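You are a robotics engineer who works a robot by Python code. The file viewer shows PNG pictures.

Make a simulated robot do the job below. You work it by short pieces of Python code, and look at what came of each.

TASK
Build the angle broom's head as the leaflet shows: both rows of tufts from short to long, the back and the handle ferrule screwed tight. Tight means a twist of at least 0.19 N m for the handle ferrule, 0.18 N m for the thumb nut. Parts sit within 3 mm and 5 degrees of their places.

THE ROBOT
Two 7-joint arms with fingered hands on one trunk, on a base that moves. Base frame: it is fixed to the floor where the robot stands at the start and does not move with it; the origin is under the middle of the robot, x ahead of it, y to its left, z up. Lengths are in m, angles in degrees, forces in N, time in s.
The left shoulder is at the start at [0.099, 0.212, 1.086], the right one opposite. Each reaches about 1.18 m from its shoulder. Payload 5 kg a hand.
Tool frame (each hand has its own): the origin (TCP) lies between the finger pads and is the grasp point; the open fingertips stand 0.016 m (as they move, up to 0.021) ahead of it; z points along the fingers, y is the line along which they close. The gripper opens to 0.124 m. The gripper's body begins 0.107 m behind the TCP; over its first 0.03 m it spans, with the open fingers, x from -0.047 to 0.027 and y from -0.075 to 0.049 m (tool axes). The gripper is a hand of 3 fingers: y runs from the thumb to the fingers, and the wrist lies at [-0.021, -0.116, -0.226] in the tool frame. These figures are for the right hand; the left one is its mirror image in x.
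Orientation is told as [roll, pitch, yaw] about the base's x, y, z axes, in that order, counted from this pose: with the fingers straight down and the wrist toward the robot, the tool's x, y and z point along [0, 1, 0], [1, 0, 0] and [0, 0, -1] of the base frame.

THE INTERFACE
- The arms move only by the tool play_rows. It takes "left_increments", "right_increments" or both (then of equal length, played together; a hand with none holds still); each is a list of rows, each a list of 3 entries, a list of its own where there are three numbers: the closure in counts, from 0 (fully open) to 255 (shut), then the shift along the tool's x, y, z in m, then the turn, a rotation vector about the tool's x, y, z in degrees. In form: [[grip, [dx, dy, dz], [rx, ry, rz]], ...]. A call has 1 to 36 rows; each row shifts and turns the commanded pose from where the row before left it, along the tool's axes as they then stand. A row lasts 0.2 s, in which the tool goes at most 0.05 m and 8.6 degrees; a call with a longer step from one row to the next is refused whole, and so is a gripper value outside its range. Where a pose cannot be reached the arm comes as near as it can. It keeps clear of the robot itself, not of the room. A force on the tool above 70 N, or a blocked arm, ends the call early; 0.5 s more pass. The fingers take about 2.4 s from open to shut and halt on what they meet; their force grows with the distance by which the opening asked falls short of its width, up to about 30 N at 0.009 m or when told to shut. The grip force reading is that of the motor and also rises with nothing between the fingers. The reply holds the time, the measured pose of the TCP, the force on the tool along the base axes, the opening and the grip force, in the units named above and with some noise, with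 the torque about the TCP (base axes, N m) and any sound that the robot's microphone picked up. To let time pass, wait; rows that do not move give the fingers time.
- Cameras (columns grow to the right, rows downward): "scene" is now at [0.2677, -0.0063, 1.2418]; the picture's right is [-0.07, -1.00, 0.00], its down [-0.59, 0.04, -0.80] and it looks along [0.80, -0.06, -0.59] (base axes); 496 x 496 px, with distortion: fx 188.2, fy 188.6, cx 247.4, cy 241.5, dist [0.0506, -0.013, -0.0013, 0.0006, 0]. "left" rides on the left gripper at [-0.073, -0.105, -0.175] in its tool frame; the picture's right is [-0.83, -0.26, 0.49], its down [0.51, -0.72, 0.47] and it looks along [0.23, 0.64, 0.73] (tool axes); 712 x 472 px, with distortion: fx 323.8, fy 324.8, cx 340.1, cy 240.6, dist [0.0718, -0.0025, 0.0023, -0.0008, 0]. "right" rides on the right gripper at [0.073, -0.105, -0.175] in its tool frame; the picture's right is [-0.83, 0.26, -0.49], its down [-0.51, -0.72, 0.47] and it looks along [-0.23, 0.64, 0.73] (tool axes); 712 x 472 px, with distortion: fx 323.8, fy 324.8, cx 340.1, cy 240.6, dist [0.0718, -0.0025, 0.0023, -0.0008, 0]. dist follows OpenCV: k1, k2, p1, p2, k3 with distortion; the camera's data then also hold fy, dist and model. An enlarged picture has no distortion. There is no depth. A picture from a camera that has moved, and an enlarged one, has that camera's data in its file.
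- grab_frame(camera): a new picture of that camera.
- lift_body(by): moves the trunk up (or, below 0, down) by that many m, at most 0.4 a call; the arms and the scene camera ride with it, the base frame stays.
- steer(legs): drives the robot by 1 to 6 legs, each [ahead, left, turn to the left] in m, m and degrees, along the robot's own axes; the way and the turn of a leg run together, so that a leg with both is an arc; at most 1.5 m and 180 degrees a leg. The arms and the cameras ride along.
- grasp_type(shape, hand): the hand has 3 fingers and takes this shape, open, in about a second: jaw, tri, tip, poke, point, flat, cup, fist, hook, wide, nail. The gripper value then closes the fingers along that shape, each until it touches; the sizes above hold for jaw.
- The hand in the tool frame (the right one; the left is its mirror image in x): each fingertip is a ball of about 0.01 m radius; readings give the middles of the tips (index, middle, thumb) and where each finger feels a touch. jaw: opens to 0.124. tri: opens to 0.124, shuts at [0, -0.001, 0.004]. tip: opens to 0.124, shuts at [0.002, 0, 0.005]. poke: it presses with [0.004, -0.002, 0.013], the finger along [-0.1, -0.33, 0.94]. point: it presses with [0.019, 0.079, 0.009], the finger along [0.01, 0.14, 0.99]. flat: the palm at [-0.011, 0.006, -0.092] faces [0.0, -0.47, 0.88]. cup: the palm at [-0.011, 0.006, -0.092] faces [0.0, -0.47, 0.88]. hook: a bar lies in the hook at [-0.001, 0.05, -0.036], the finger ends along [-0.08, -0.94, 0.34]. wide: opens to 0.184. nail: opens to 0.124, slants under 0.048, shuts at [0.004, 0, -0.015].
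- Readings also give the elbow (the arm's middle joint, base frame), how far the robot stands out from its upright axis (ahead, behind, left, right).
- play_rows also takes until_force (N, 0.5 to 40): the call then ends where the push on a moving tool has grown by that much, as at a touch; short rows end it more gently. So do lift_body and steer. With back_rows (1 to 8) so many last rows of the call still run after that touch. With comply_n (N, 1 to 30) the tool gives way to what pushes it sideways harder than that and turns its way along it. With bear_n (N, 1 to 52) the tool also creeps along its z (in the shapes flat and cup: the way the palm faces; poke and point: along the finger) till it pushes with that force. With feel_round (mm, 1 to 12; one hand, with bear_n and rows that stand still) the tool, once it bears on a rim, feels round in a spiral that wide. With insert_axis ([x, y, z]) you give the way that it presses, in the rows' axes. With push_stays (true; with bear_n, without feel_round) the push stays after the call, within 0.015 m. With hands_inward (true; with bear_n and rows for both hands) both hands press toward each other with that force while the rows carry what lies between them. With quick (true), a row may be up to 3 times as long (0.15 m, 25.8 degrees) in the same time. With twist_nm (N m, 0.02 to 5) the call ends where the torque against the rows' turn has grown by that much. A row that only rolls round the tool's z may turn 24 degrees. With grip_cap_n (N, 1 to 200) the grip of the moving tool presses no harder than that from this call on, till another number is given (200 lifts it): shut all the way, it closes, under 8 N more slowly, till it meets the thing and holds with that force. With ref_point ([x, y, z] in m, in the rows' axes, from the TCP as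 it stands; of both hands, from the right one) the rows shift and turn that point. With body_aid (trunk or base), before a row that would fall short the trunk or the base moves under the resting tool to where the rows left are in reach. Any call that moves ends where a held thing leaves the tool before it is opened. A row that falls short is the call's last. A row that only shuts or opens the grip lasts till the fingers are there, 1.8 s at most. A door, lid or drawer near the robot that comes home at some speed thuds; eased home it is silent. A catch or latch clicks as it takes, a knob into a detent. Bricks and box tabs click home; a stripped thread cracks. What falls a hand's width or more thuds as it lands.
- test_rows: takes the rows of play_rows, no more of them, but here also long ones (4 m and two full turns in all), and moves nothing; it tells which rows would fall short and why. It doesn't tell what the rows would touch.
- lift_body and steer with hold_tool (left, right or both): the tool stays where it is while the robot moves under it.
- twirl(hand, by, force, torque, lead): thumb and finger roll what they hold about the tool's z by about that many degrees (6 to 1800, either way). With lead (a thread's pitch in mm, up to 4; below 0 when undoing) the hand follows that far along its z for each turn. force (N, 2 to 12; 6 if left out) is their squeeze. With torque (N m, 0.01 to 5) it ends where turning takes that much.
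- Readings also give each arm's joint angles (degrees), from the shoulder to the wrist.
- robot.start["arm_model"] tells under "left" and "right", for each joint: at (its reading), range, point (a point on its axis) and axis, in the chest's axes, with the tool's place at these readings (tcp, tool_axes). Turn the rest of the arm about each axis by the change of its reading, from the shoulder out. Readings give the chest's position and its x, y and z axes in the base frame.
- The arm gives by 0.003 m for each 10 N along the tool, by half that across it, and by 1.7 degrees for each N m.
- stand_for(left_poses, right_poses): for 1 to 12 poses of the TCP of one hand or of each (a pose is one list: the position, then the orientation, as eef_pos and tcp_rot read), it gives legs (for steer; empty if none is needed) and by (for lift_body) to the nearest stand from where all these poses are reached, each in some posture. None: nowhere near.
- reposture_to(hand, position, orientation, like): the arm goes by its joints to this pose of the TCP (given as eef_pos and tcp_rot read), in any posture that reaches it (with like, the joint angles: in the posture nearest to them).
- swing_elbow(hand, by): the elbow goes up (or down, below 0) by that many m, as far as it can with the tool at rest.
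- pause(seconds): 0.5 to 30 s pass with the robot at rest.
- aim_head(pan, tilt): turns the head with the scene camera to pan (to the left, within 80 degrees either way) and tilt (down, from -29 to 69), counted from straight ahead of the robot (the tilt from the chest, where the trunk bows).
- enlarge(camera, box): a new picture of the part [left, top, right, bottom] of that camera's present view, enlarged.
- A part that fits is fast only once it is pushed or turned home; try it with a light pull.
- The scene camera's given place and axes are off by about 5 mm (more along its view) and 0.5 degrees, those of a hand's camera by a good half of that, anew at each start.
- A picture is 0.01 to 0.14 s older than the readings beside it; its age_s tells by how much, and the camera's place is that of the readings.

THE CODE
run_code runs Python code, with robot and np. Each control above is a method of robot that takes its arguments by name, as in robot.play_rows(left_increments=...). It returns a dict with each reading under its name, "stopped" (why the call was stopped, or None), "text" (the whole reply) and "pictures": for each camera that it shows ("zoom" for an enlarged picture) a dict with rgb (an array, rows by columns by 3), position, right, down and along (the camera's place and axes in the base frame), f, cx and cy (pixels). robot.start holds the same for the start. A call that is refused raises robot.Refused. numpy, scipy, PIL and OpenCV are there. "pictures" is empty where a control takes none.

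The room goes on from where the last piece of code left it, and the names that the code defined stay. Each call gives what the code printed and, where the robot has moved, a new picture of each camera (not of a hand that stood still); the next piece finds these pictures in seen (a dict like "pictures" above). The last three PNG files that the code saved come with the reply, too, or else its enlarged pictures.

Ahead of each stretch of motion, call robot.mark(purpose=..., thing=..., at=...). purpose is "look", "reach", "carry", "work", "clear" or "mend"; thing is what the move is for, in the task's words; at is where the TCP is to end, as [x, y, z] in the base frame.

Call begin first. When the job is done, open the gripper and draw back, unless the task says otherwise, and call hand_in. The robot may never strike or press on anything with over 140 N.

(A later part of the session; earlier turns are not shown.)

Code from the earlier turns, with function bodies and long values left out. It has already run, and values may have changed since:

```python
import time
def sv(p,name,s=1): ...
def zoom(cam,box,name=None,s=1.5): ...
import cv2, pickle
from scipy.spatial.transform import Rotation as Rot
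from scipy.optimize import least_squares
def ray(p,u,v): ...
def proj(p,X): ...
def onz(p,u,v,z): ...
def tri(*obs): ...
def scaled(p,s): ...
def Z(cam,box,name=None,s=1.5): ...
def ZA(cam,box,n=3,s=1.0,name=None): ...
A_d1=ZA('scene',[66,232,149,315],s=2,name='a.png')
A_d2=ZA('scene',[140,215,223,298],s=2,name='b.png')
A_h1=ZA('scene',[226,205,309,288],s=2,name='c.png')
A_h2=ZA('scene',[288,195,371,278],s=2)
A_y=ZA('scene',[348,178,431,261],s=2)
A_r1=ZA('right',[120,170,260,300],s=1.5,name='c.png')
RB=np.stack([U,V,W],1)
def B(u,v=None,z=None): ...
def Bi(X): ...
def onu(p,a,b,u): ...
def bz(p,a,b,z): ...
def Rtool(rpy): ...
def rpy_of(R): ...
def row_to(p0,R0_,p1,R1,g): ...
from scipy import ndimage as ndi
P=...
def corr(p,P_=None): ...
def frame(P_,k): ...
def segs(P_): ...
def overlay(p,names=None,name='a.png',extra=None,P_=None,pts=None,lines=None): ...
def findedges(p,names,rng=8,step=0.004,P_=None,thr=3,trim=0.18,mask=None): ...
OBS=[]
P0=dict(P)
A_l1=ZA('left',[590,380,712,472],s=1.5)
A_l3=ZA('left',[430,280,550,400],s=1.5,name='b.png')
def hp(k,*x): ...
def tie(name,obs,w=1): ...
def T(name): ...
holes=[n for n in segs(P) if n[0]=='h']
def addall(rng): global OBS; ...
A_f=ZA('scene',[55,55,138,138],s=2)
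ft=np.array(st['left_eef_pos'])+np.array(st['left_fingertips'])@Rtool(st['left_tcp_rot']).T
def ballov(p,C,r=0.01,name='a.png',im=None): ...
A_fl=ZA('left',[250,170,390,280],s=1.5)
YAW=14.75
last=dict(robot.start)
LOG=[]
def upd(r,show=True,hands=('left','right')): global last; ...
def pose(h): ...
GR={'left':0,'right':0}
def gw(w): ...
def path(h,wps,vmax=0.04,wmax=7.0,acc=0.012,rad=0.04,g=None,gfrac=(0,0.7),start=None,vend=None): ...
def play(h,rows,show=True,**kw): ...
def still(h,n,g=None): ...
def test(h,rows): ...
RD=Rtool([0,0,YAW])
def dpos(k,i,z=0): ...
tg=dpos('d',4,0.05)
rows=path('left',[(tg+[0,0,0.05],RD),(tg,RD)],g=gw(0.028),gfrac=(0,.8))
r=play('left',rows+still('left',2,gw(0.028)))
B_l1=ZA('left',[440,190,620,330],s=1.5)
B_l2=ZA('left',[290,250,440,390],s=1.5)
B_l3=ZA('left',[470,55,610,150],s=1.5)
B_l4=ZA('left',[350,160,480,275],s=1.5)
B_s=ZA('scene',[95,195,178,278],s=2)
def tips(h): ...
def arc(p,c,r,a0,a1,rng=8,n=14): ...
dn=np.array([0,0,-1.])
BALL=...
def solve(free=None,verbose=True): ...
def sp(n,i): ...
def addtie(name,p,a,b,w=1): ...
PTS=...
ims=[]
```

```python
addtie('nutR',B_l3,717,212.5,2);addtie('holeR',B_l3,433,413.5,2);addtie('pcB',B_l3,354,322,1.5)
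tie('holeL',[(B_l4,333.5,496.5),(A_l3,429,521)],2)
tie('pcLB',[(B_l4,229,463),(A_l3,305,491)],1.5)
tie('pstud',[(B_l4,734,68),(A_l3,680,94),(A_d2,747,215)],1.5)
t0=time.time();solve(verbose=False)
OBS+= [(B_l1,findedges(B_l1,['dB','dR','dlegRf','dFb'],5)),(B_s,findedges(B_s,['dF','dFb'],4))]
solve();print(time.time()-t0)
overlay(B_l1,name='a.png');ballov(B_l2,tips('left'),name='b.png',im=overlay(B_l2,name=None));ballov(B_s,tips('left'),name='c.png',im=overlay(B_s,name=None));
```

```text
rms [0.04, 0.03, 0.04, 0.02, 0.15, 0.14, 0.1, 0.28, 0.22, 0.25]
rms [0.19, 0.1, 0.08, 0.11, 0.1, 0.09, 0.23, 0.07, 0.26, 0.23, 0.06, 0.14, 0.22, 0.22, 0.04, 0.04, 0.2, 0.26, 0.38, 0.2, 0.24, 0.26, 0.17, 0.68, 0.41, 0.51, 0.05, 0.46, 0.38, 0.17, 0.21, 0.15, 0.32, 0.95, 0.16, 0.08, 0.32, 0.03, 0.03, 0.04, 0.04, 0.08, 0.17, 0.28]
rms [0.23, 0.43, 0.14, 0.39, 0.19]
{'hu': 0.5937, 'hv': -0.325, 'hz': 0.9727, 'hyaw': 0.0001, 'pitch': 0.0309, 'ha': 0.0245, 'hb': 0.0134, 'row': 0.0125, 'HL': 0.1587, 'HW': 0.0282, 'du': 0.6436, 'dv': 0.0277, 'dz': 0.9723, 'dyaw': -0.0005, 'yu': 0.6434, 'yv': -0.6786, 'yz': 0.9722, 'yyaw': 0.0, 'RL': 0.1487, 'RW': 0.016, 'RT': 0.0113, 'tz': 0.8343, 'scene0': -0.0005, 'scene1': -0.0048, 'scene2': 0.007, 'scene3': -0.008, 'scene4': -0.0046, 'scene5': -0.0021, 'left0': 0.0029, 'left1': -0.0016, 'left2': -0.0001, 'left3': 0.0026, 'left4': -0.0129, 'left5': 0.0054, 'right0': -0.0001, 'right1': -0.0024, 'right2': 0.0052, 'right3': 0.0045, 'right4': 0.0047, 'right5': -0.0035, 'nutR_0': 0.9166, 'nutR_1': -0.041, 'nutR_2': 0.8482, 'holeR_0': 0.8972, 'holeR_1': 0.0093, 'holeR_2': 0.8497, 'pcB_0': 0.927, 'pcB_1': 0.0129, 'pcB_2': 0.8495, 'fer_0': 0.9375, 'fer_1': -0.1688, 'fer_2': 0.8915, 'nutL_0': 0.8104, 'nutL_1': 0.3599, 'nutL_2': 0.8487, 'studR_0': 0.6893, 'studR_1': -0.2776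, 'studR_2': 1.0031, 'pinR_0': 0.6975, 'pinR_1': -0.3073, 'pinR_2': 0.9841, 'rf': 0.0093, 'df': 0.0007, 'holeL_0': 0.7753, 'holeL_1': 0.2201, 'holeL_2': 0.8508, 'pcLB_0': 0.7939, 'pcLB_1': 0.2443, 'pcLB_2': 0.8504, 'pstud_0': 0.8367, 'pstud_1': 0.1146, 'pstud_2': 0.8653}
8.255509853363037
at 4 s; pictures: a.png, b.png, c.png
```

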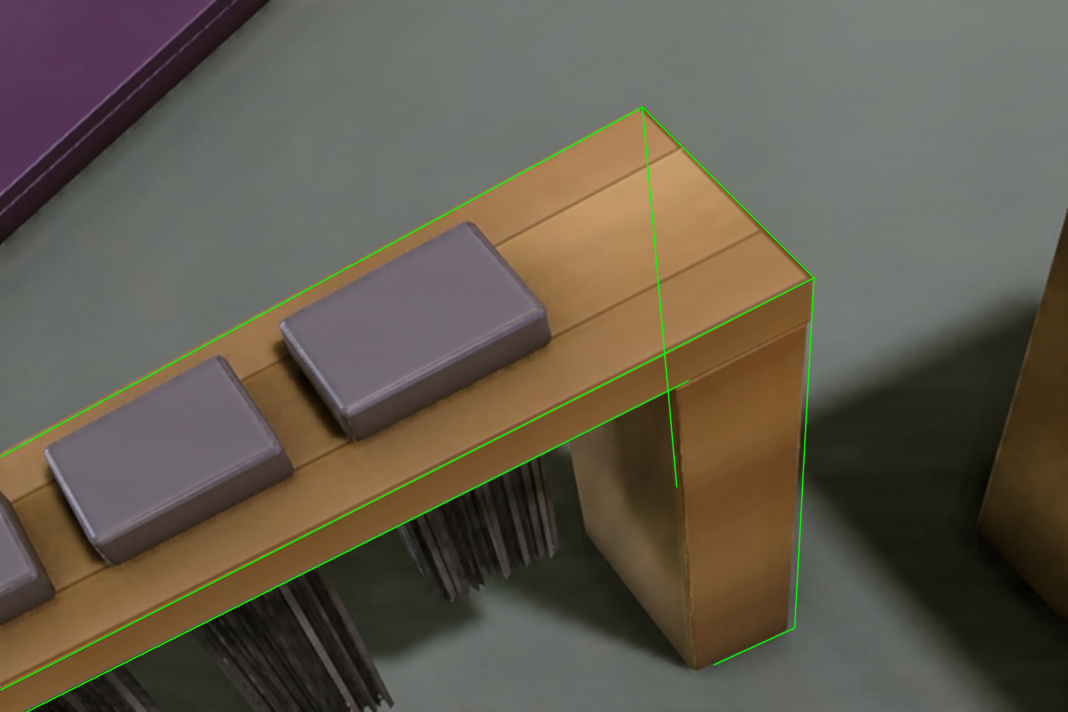

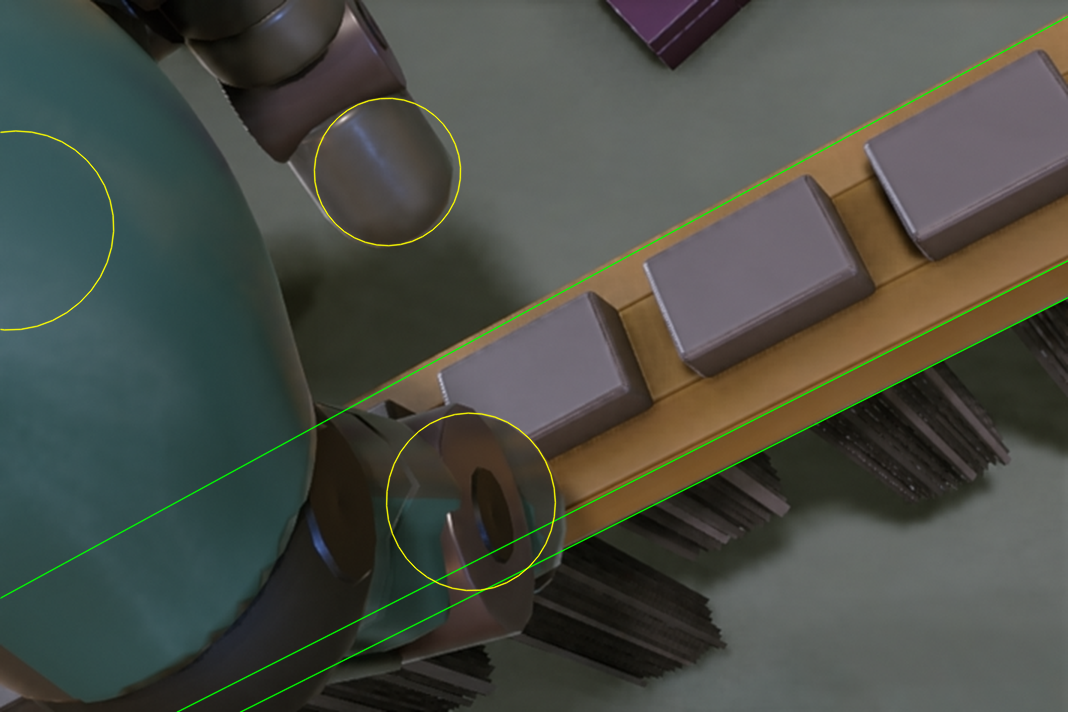

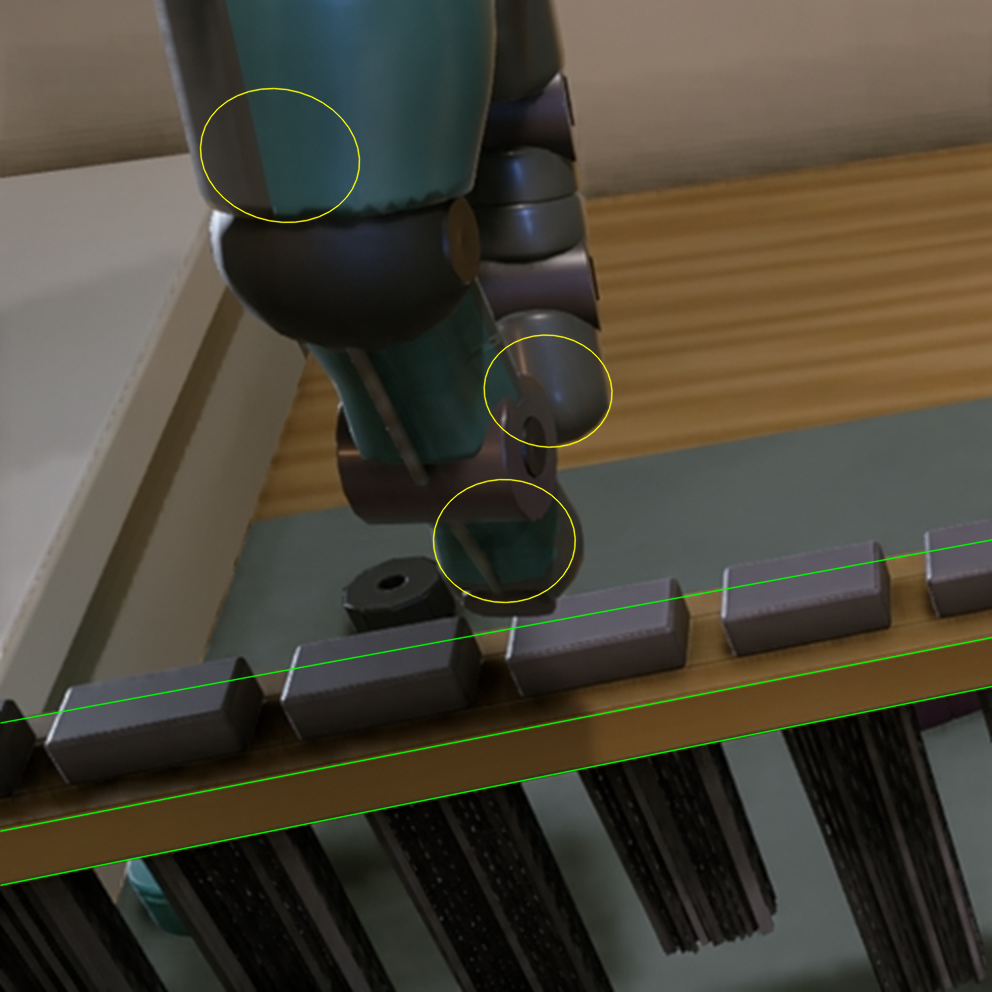

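```python
def bz(p,a,b,z): return Bi(onz(corr(p),a,b,z))
def onu(p,a,b,u):
    o,d=ray(corr(p),a,b); o=Bi(o);d=Bi(d); return o+d*(u-o[0])/d[0]
def boxlines(c,size,R=RB):
    L=[];h=np.array(size)/2
    C={s:c+R@(np.array(s)*h) for s in [(a,b,d) for a in(-1,1) for b in(-1,1) for d in(-1,1)]}
    for s in C:
        for k in range(3):
            if s[k]<0: t=list(s);t[k]=1;L.append((C[s],C[tuple(t)]))
    return L
zr=P['dz']
print(bz(B_l1,355,441,zr),bz(B_l1,551,340,zr),bz(B_l2,652,402,zr),bz(B_l2,622,313,zr),bz(B_l2,703,378,zr),bz(B_l2,875,288,zr))
L=[]
for i in range(1,8): L+=boxlines(dpos('d',i,0.005),(0.017,0.028,0.010))
overlay(B_l1,[],'a.png',lines=L);overlay(B_l2,[],'b.png',lines=L);overlay(B_s,[],'c.png',lines=L);
```

```text
[ 0.6361 -0.0656  0.9723] [ 0.636  -0.0929  0.9723] [0.6368 0.0156 0.9723] [0.6515 0.0149 0.9723] [0.6365 0.0072 0.9723] [ 0.6366 -0.0206  0.9723]
at 4 s; pictures: a.png, b.png, c.png
```

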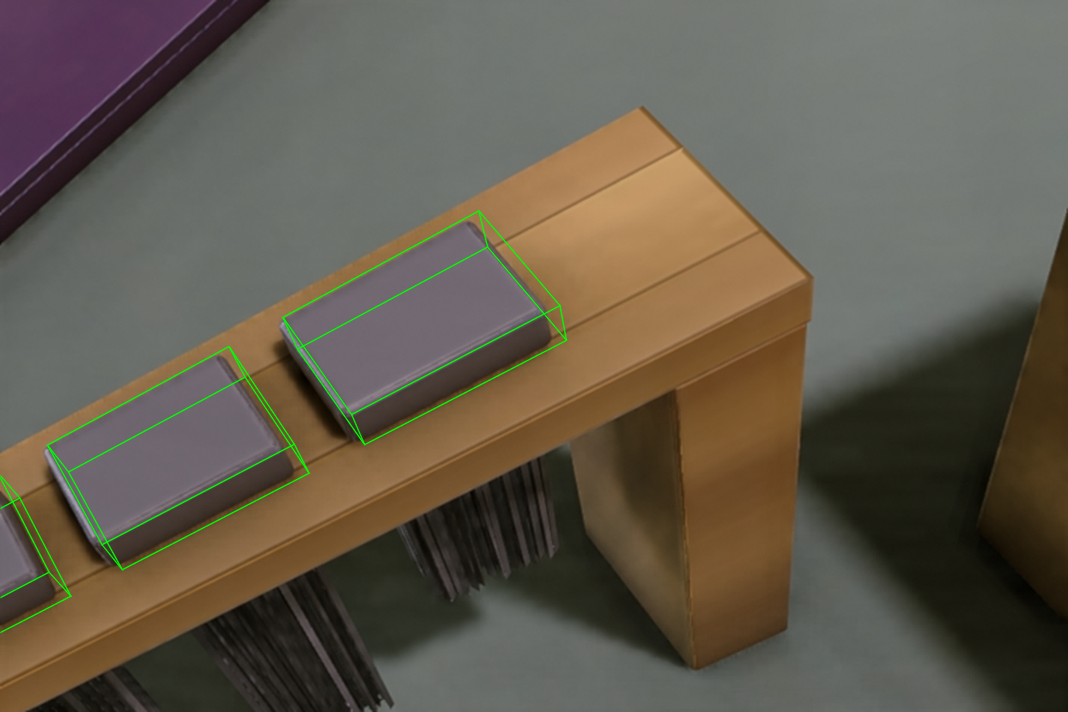

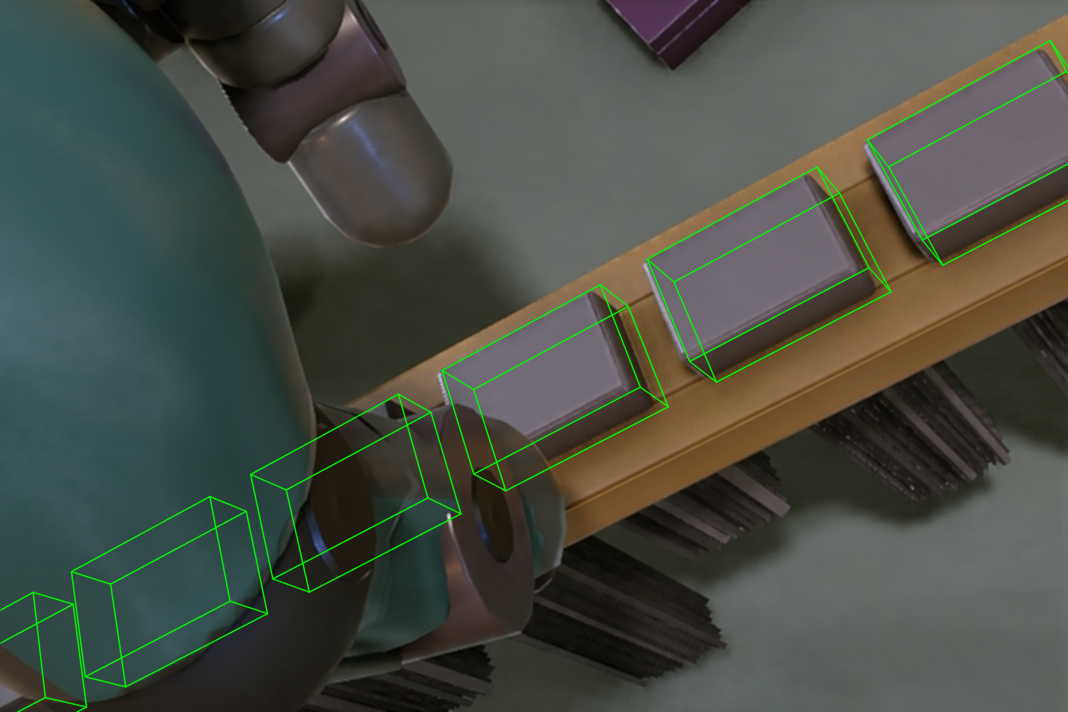

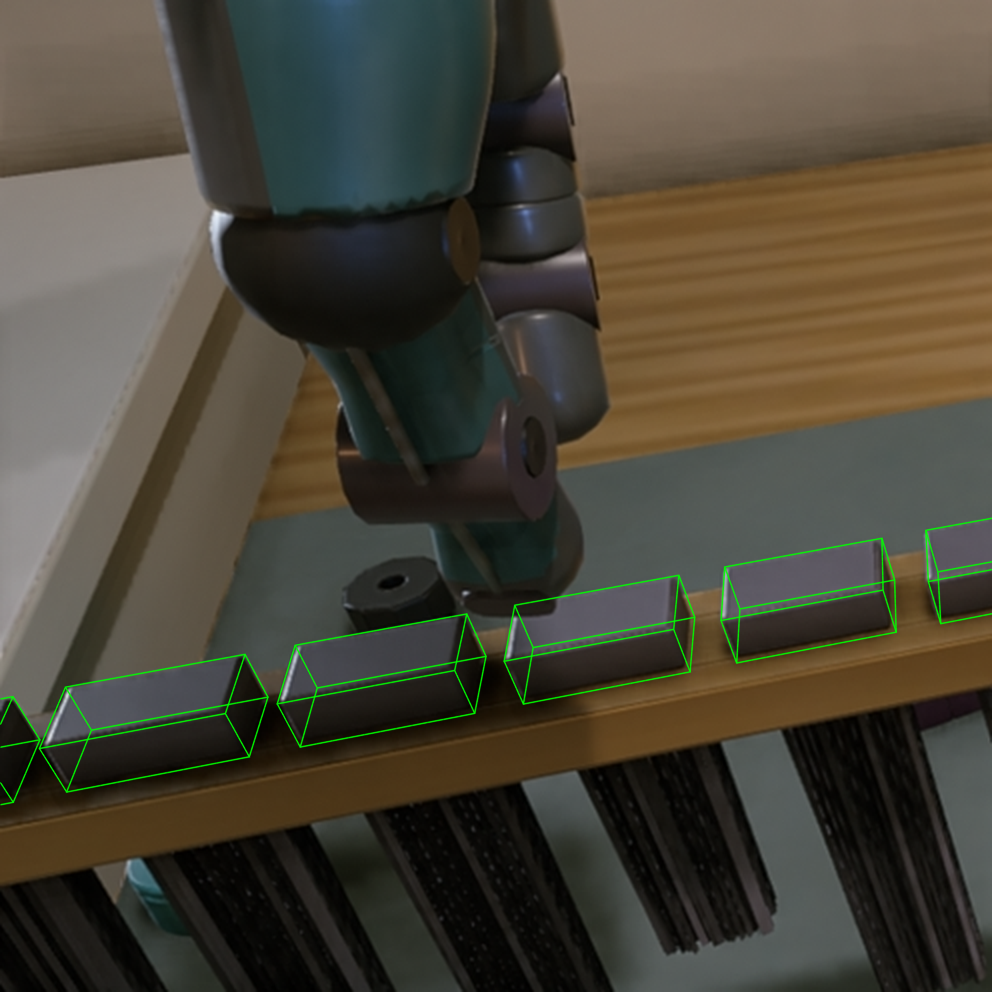

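```python
RL_=Rtool([0,0,18])
tg=B(0.6440,0.0298,0.9872)
rows=path('left',[(tg+[0,0,0.015],RL_),(tg,RL_)],vmax=0.012,acc=0.005,rad=0.008)
r=play('left',rows+still('left',2),until_force=3)
r=play('left',still('left',1,255)+still('left',2,255),grip_cap_n=8)
C_l=ZA('left',[270,240,420,380],s=1.5,name='a.png');C_s=ZA('scene',[100,205,183,288],s=2,name='b.png')
```

```text
t 6.1 stopped: None
  >> left joints allow a turn about the tool's z of: [250.0, -90.0]
  left uvz [0.6435 0.0301 0.9864] rot [0.0, 0.1, 17.4] F [ 0.6  0.  -0.4] M [ 0.036 -0.02   0.04 ] w 0.0283 gf 0.0
    tips [[-0.0022, 0.023, 0.0051], [0.0137, -0.0041, -0.0571], [0.0, -0.0246, 0.0045]] elb [0.522 0.479 1.119] q [131.9, 58.0, -76.2, 135.2, 67.7, -102.4, 88.6] {'left_mean force': [0.15, 0.06, -0.34], "left joints allow a turn about the tool's z of": [250.0, -90.0]}
t 8.0 stopped: None
  >> left joints allow a turn about the tool's z of: [250.0, -90.0]
  left uvz [0.6435 0.0301 0.9863] rot [0.0, 0.1, 17.4] F [-0.1  0.2  0.4] M [ 0.014 -0.024  0.01 ] w 0.0163 gf 8.4
    tips [[-0.0018, 0.0168, 0.0051], [0.0127, -0.0046, -0.0669], [0.0001, -0.0155, 0.0033]] elb [0.522 0.479 1.119] q [131.9, 58.0, -76.2, 135.2, 67.7, -102.4, 88.5] {'left_mean force': [-0.24, -0.11, 0.03], 'left_touch': [[-0.0022, 0.0102, 0.0048], None, [-0.0001, -0.0073, 0.0048]], "left joints allow a turn about the tool's z of": [250.0, -90.0]}
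at 8 s; pictures: scene, left, a.png, b.png
```

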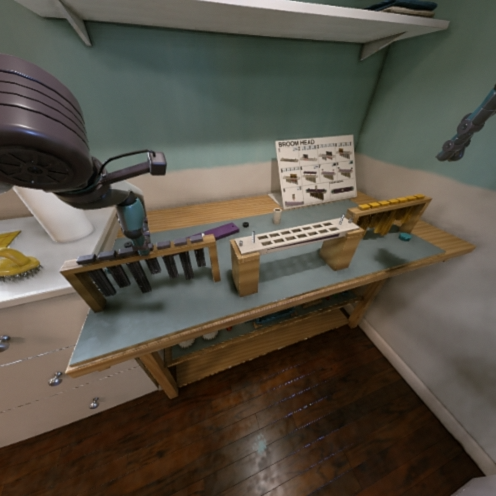

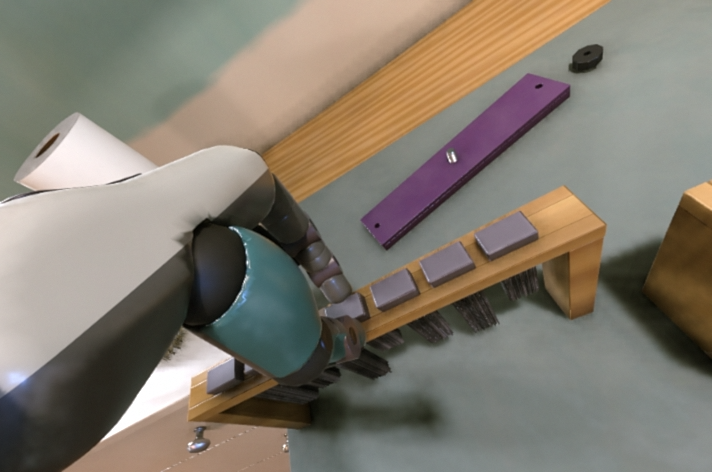

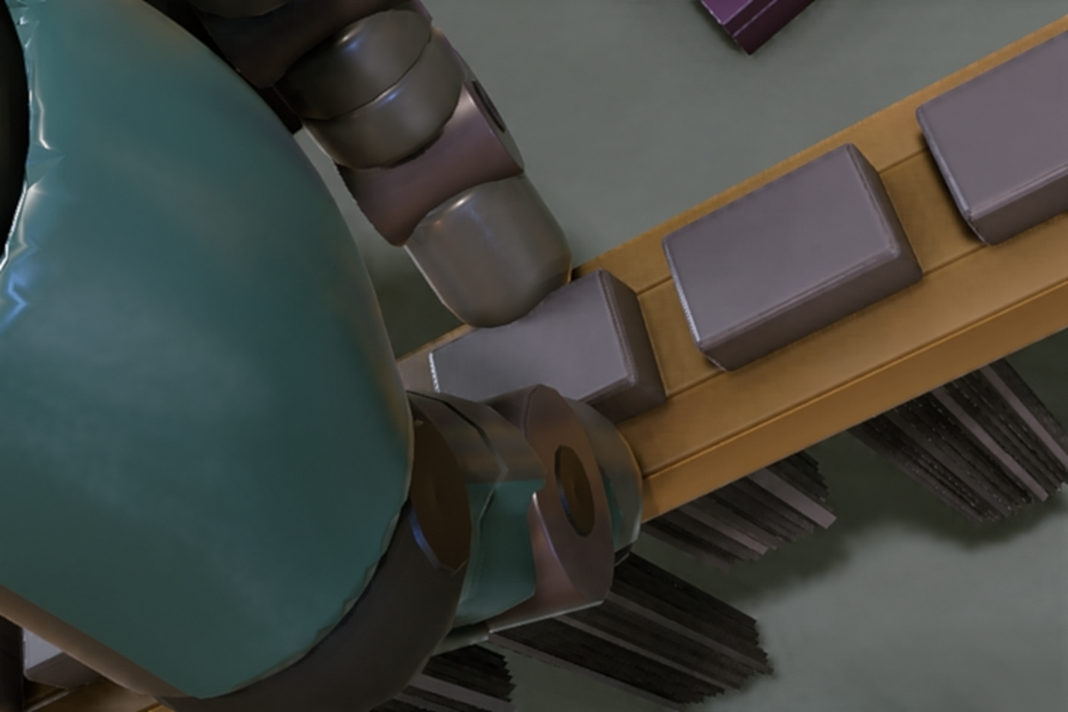

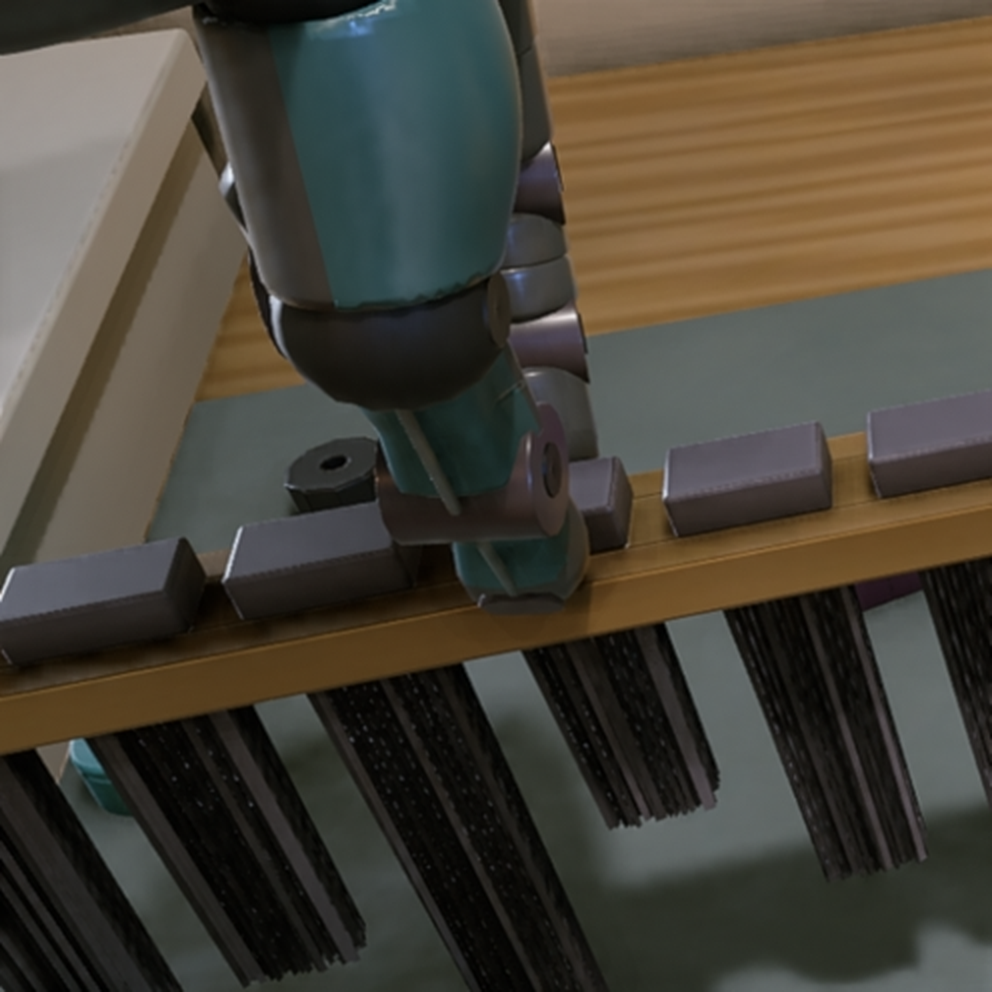

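```python
robot.mark(purpose='carry',thing='shortest dark tuft',at=list(frame(P,'h')(0.0125,3*0.0309,0.016)))
p,R=pose('left')
rows=path('left',[(p+[0,0,0.105],R)],vmax=0.02,acc=0.005)
r=play('left',rows+still('left',2))
C_l=ZA('left',[290,250,470,400],s=1.5,name='a.png');C_s=ZA('scene',[90,170,173,253],s=2,name='b.png')
```

```text
t 10.6 stopped: None
  >> left joints allow a turn about the tool's z of: [220.0, -60.0]
  left uvz [0.6424 0.0297 1.0909] rot [0.1, 0.1, 17.8] F [-0.9  0.   0.4] M [0.003 0.01  0.01 ] w 0.0164 gf 8.2
    tips [[-0.0018, 0.0168, 0.0051], [0.0129, -0.0036, -0.0712], [0.0001, -0.0155, 0.0033]] elb [0.519 0.466 1.185] q [143.2, 55.5, -74.9, 129.1, 78.2, -106.3, 85.5] {'left_mean force': [0.64, 0.29, 0.21], 'left_touch': [[-0.0014, 0.01, 0.0048], None, [-0.0006, -0.0067, 0.0046]], "left joints allow a turn about the tool's z of": [220.0, -60.0]}
at 11 s; pictures: scene, left, a.png, b.png
```

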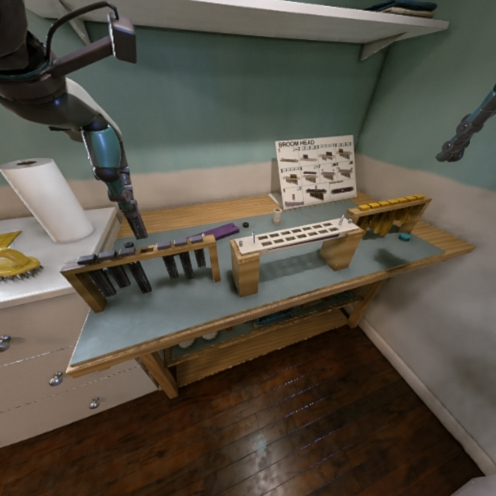

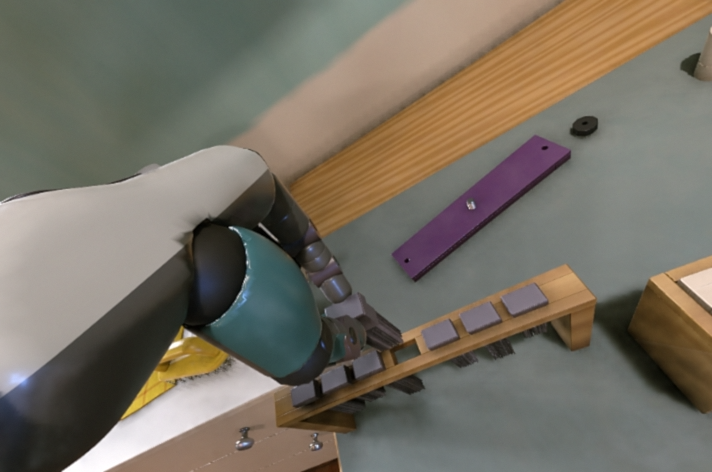

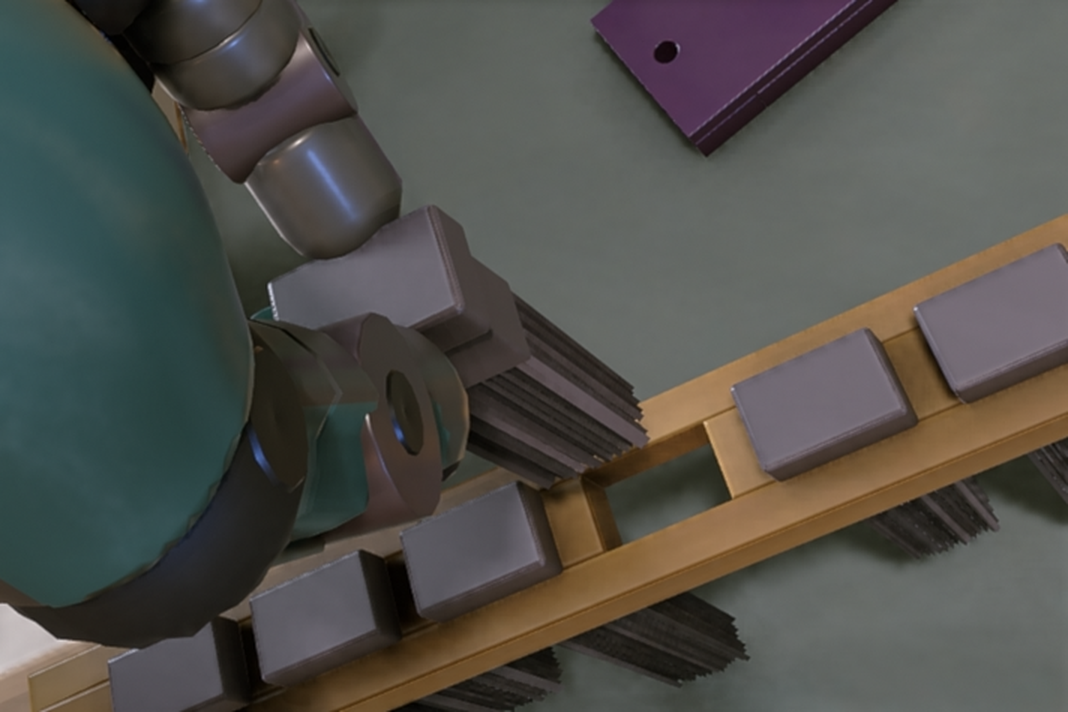

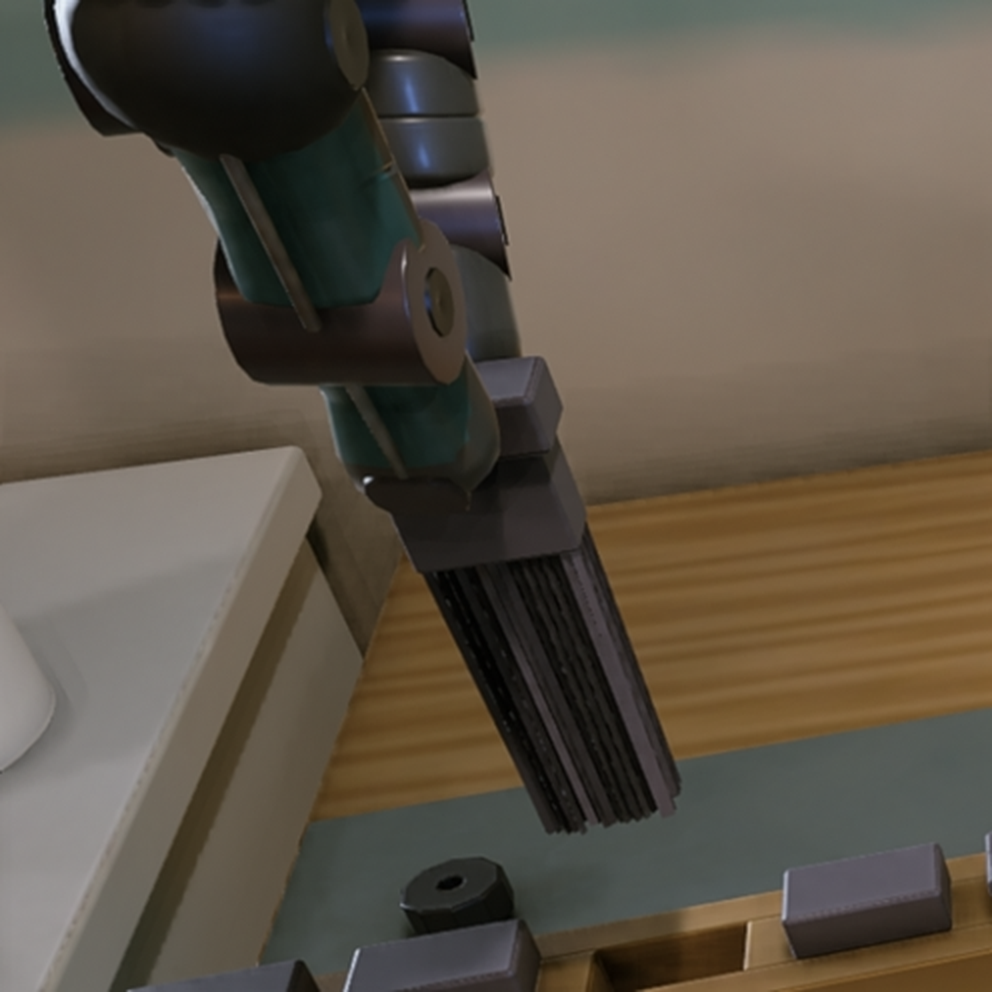

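```python
def tb(*obs): 
    X,e=tri(*[(corr(p),a,b) for p,a,b in obs]); return Bi(X),[float(x) for x in e]
print('tcp',Bi(pose('left')[0]))
print('head top BR',tb((C_s,540,357),(C_l,433,205)))
print('head top FR',tb((C_s,530,402),(C_l,463,308)))
print('neck bot FR',tb((C_s,579,548),(C_l,531,357)))
print('neck bot BR',tb((C_s,587,521),(C_l,512,287)))
print('tip FR',tb((C_s,673,812),(C_l,649,441)))
print('tip BR',tb((C_s,682,785),(C_l,634,387)))
print('tip FL',tb((C_s,549,833),(C_l,545,489)))
print('slot',bz(C_l,705,420,zr),bz(C_l,733,499,zr),bz(C_l,608,551,zr),bz(C_l,581,475,zr))
D_l=ZA('left',[340,280,440,370],s=1.5,name='a.png')
sv(np.clip(D_l['rgb'].astype(float)*1.8,0,255).astype(np.uint8),'a.png')
```

```text
tcp [0.6424 0.0297 1.0909]
head top BR (array([0.6523, 0.0143, 1.0864]), [0.1, 0.1])
head top FR (array([0.6364, 0.0144, 1.0859]), [0.4, 0.4])
neck bot FR (array([0.6381, 0.0159, 1.0598]), [0.4, 0.4])
neck bot BR (array([0.6502, 0.016 , 1.0584]), [0.2, 0.2])
tip FR (array([0.6396, 0.0176, 1.0067]), [0.5, 0.5])
tip BR (array([0.6499, 0.0171, 1.0056]), [0.5, 0.5])
tip FL (array([0.6391, 0.0375, 1.0073]), [0.8, 0.8])
slot [0.6518 0.0154 0.9723] [0.6363 0.0158 0.9723] [0.6364 0.0421 0.9723] [0.6517 0.0425 0.9723]
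at 11 s; pictures: a.png
```

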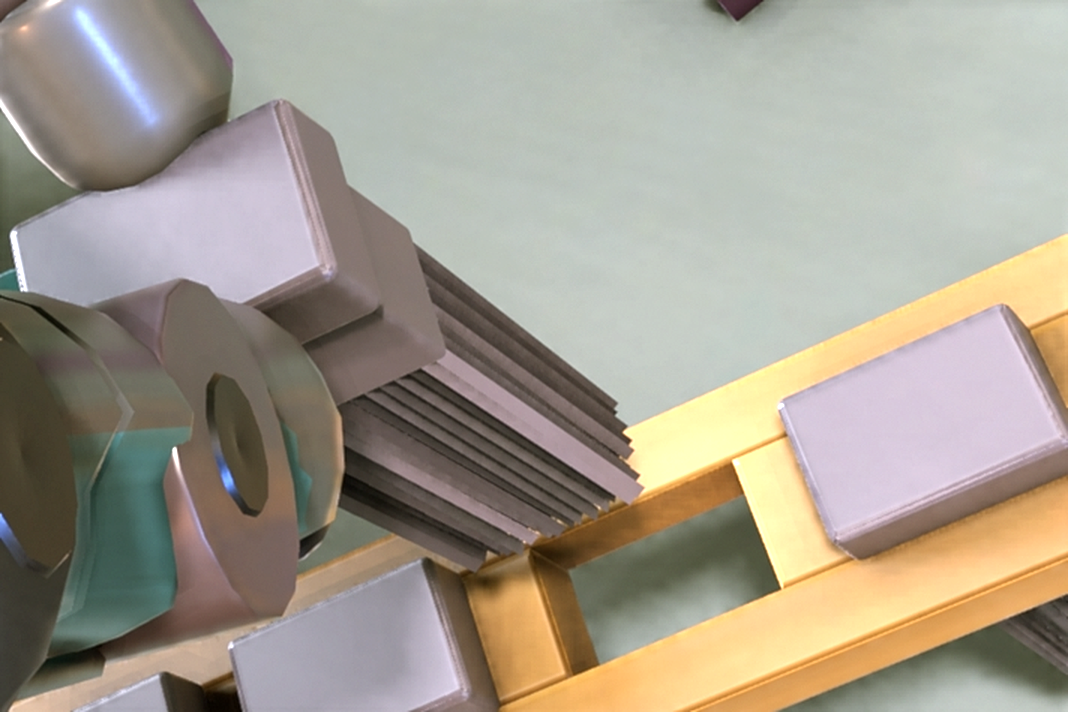

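```python
def hole(r,i,z=0): return frame(P,'h')((1 if r=='b' else -1)*P['row'],(4-i)*P['pitch'],z)
off=B(0.0022,-0.0021,-0.0845)
tg=hole('b',1,0.005)-off
rows=path('left',[(tg+B(0.002,0,0.036),RL_),(tg,RL_)],vmax=0.04,acc=0.009,rad=0.025)
print(len(rows),test('left',rows)[:40],Bi(tg))
r=play('left',rows+still('left',2))
def around(cam,X,half,n=1,s=1.0):
    p=dict(robot.grab_frame(camera=cam)['pictures'][cam]);p['cam']=cam
    x=proj(corr(p),X)[0];H,Wd=p['rgb'].shape[:2];hx=half*Wd/H
    cx=np.clip(x[0],hx,Wd-hx);cy=np.clip(x[1],half,H-half)
    return ZA(cam,[cx-hx,cy-half,cx+hx,cy+half],n=n,s=s)
def tuftlines(top,L,R=RB):
    # top: centre of the head's top face; L: whole length
    d=R[:,2]
    out=boxlines(top-d*0.0045,(0.016,0.028,0.009),R)+boxlines(top-d*0.018,(0.012,0.0235,0.018),R)
    c=[top-d*L+R@np.array([a*0.0051,b*0.010,0]) for a,b in((1,1),(1,-1),(-1,-1),(-1,1))]
    return out+[(c[i],c[(i+1)%4]) for i in range(4)]
p,R=pose('left')
E_l=around('left',hole('b',1,0.02),50,s=1.5);E_s=around('scene',hole('b',1,0.04),41,s=2);E_r=around('right',hole('b',2,0.02),50,s=1.5)
TL=tuftlines(p+off+[0,0,0.08],0.08)
overlay(E_l,holes,'a.png',lines=TL);overlay(E_s,holes,'b.png',lines=TL);overlay(E_r,holes,'c.png',lines=TL);
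```

```text
12 every row is in reach
left fingertips at [ 0.604  -0.2303  1.0622]
t 13.5 stopped: None
  >> left joints allow a turn about the tool's z of: [260.0, -80.0]
  left uvz [ 0.605  -0.2308  1.0635] rot [-0.3, -0.1, 17.8] F [-0.4  0.5  0.4] M [-0.02  -0.036  0.   ] w 0.0164 gf 7.4
    tips [[-0.0018, 0.0168, 0.0051], [0.0129, -0.0036, -0.0712], [-0.0001, -0.0148, 0.0029]] elb [0.596 0.214 1.262] q [148.3, 22.5, -86.9, 115.0, 78.0, -103.8, 106.5] {'left_mean force': [0.11, -0.42, 0.26], 'left_touch': [[-0.0021, 0.0094, 0.0044], None, [-0.001, -0.0068, 0.005]], "left joints allow a turn about the tool's z of": [260.0, -80.0]}
at 14 s; pictures: scene, left, a.png, b.png, c.png
```

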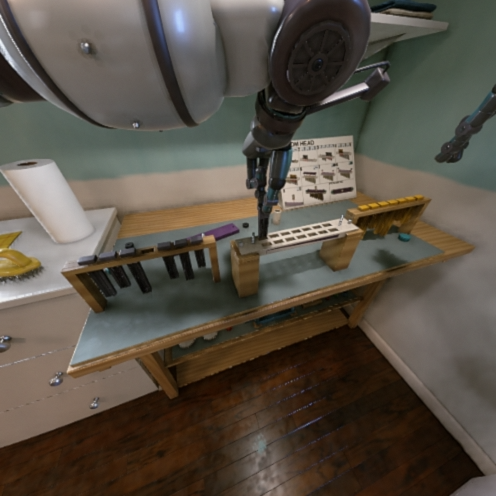

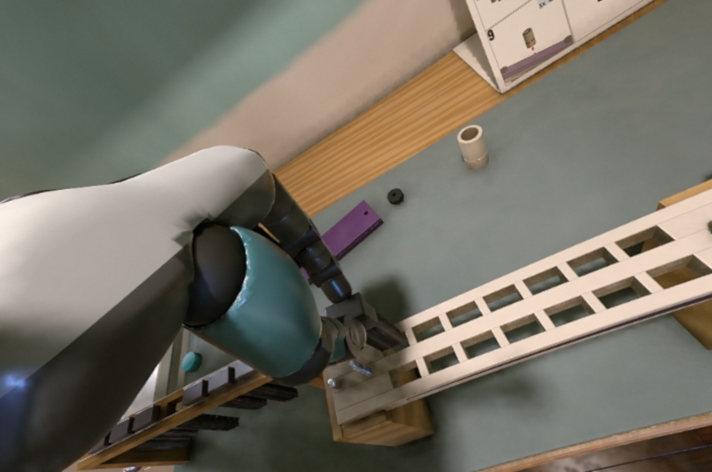

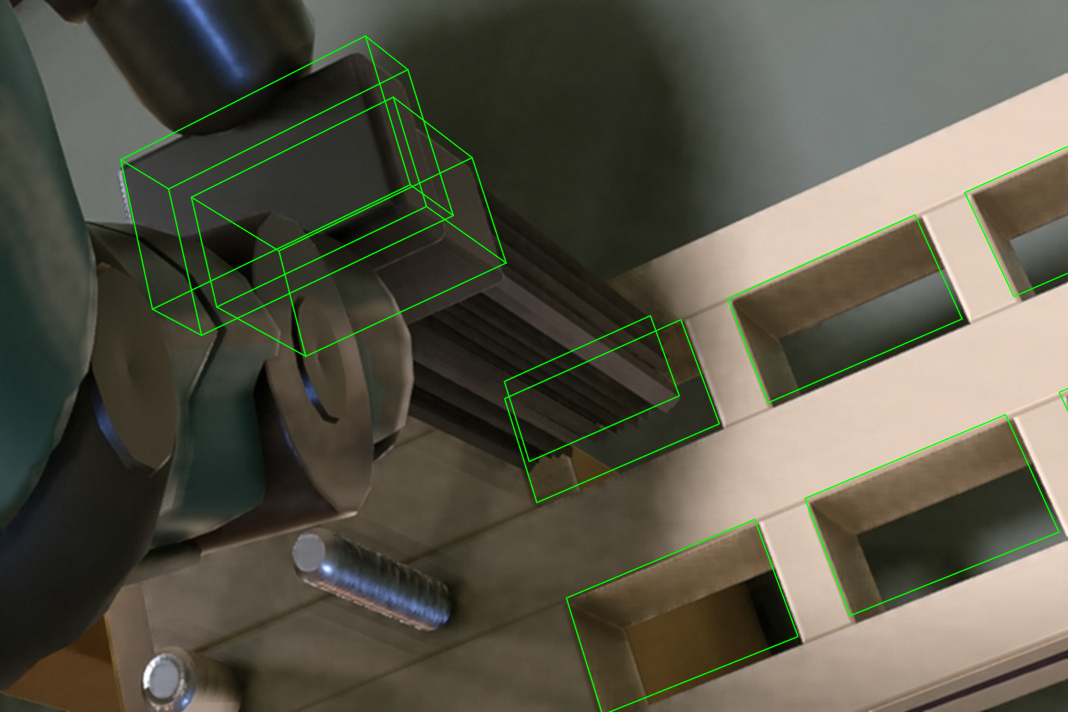

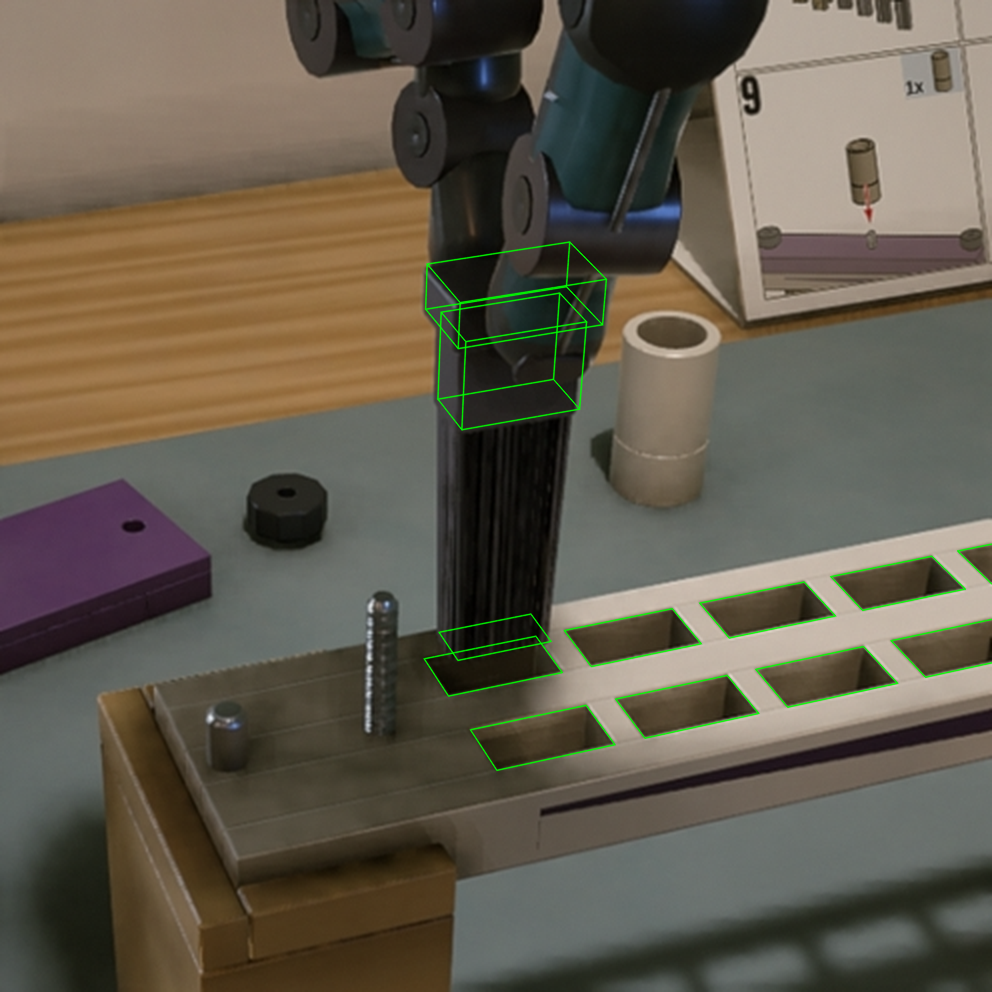

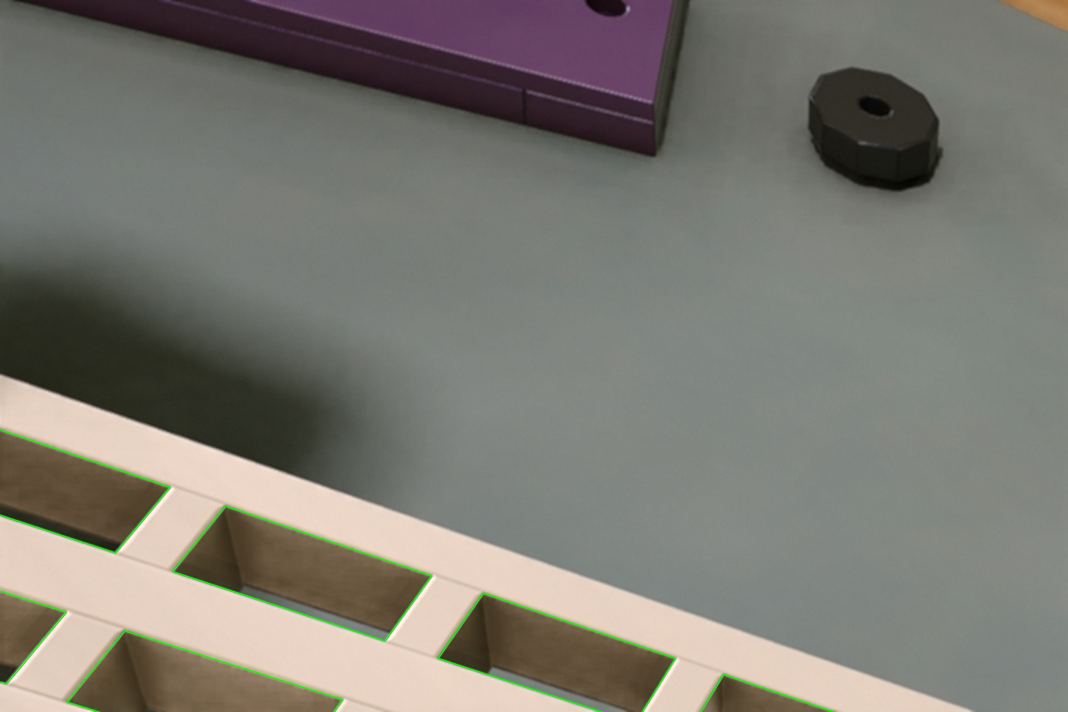

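```python
p,R=pose('left')
tg=p.copy();tg[2]=0.9880
rows=path('left',[(tg,R)],vmax=0.005,acc=0.004)
print(len(rows))
r=play('left',rows+still('left',2),until_force=3)
def crops(views,name='a.png',h=420,gain=1.0):
    ims=[]
    for im in views:
        im=im['rgb'] if isinstance(im,dict) else im
        im=cv2.resize(im,(int(im.shape[1]*h/im.shape[0]),h),interpolation=cv2.INTER_AREA);ims.append((255*(im/255.)**(1/gain)).astype(np.uint8))
    sv(np.hstack(ims),name)
crops([around('left',hole('b',1,0.005),45),around('scene',hole('b',1,-0.015),41)],gain=1.3)
```

```text
17
t 17.0 stopped: stopped in row 15 (left hand): the force on the tool changed by as much as was asked; the commanded pose now lies on the row's line, as far along as the tool got
  >> left joints allow a turn about the tool's z of: [260.0, -90.0]
  >> stopped in row 15 (left hand): the force on the tool changed by as much as was asked; the commanded pose now lies on the row's line, as far along as the tool got
  left uvz [ 0.6052 -0.2311  1.0027] rot [-0.3, -0.1, 17.8] F [-0.5 -0.9 -0.1] M [ 0.029 -0.008 -0.02 ] w 0.0156 gf 8.1
    tips [[-0.0018, 0.0168, 0.0051], [0.0129, -0.0036, -0.0712], [-0.0008, -0.0161, 0.0026]] elb [0.606 0.211 1.232] q [144.6, 22.6, -90.2, 117.9, 73.7, -101.8, 109.8] {'left_touch': [[-0.0014, 0.0094, 0.0046], None, [-0.0008, -0.007, 0.0044]], "left joints allow a turn about the tool's z of": [260.0, -90.0]}
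at 17 s; pictures: scene, left, a.png
```

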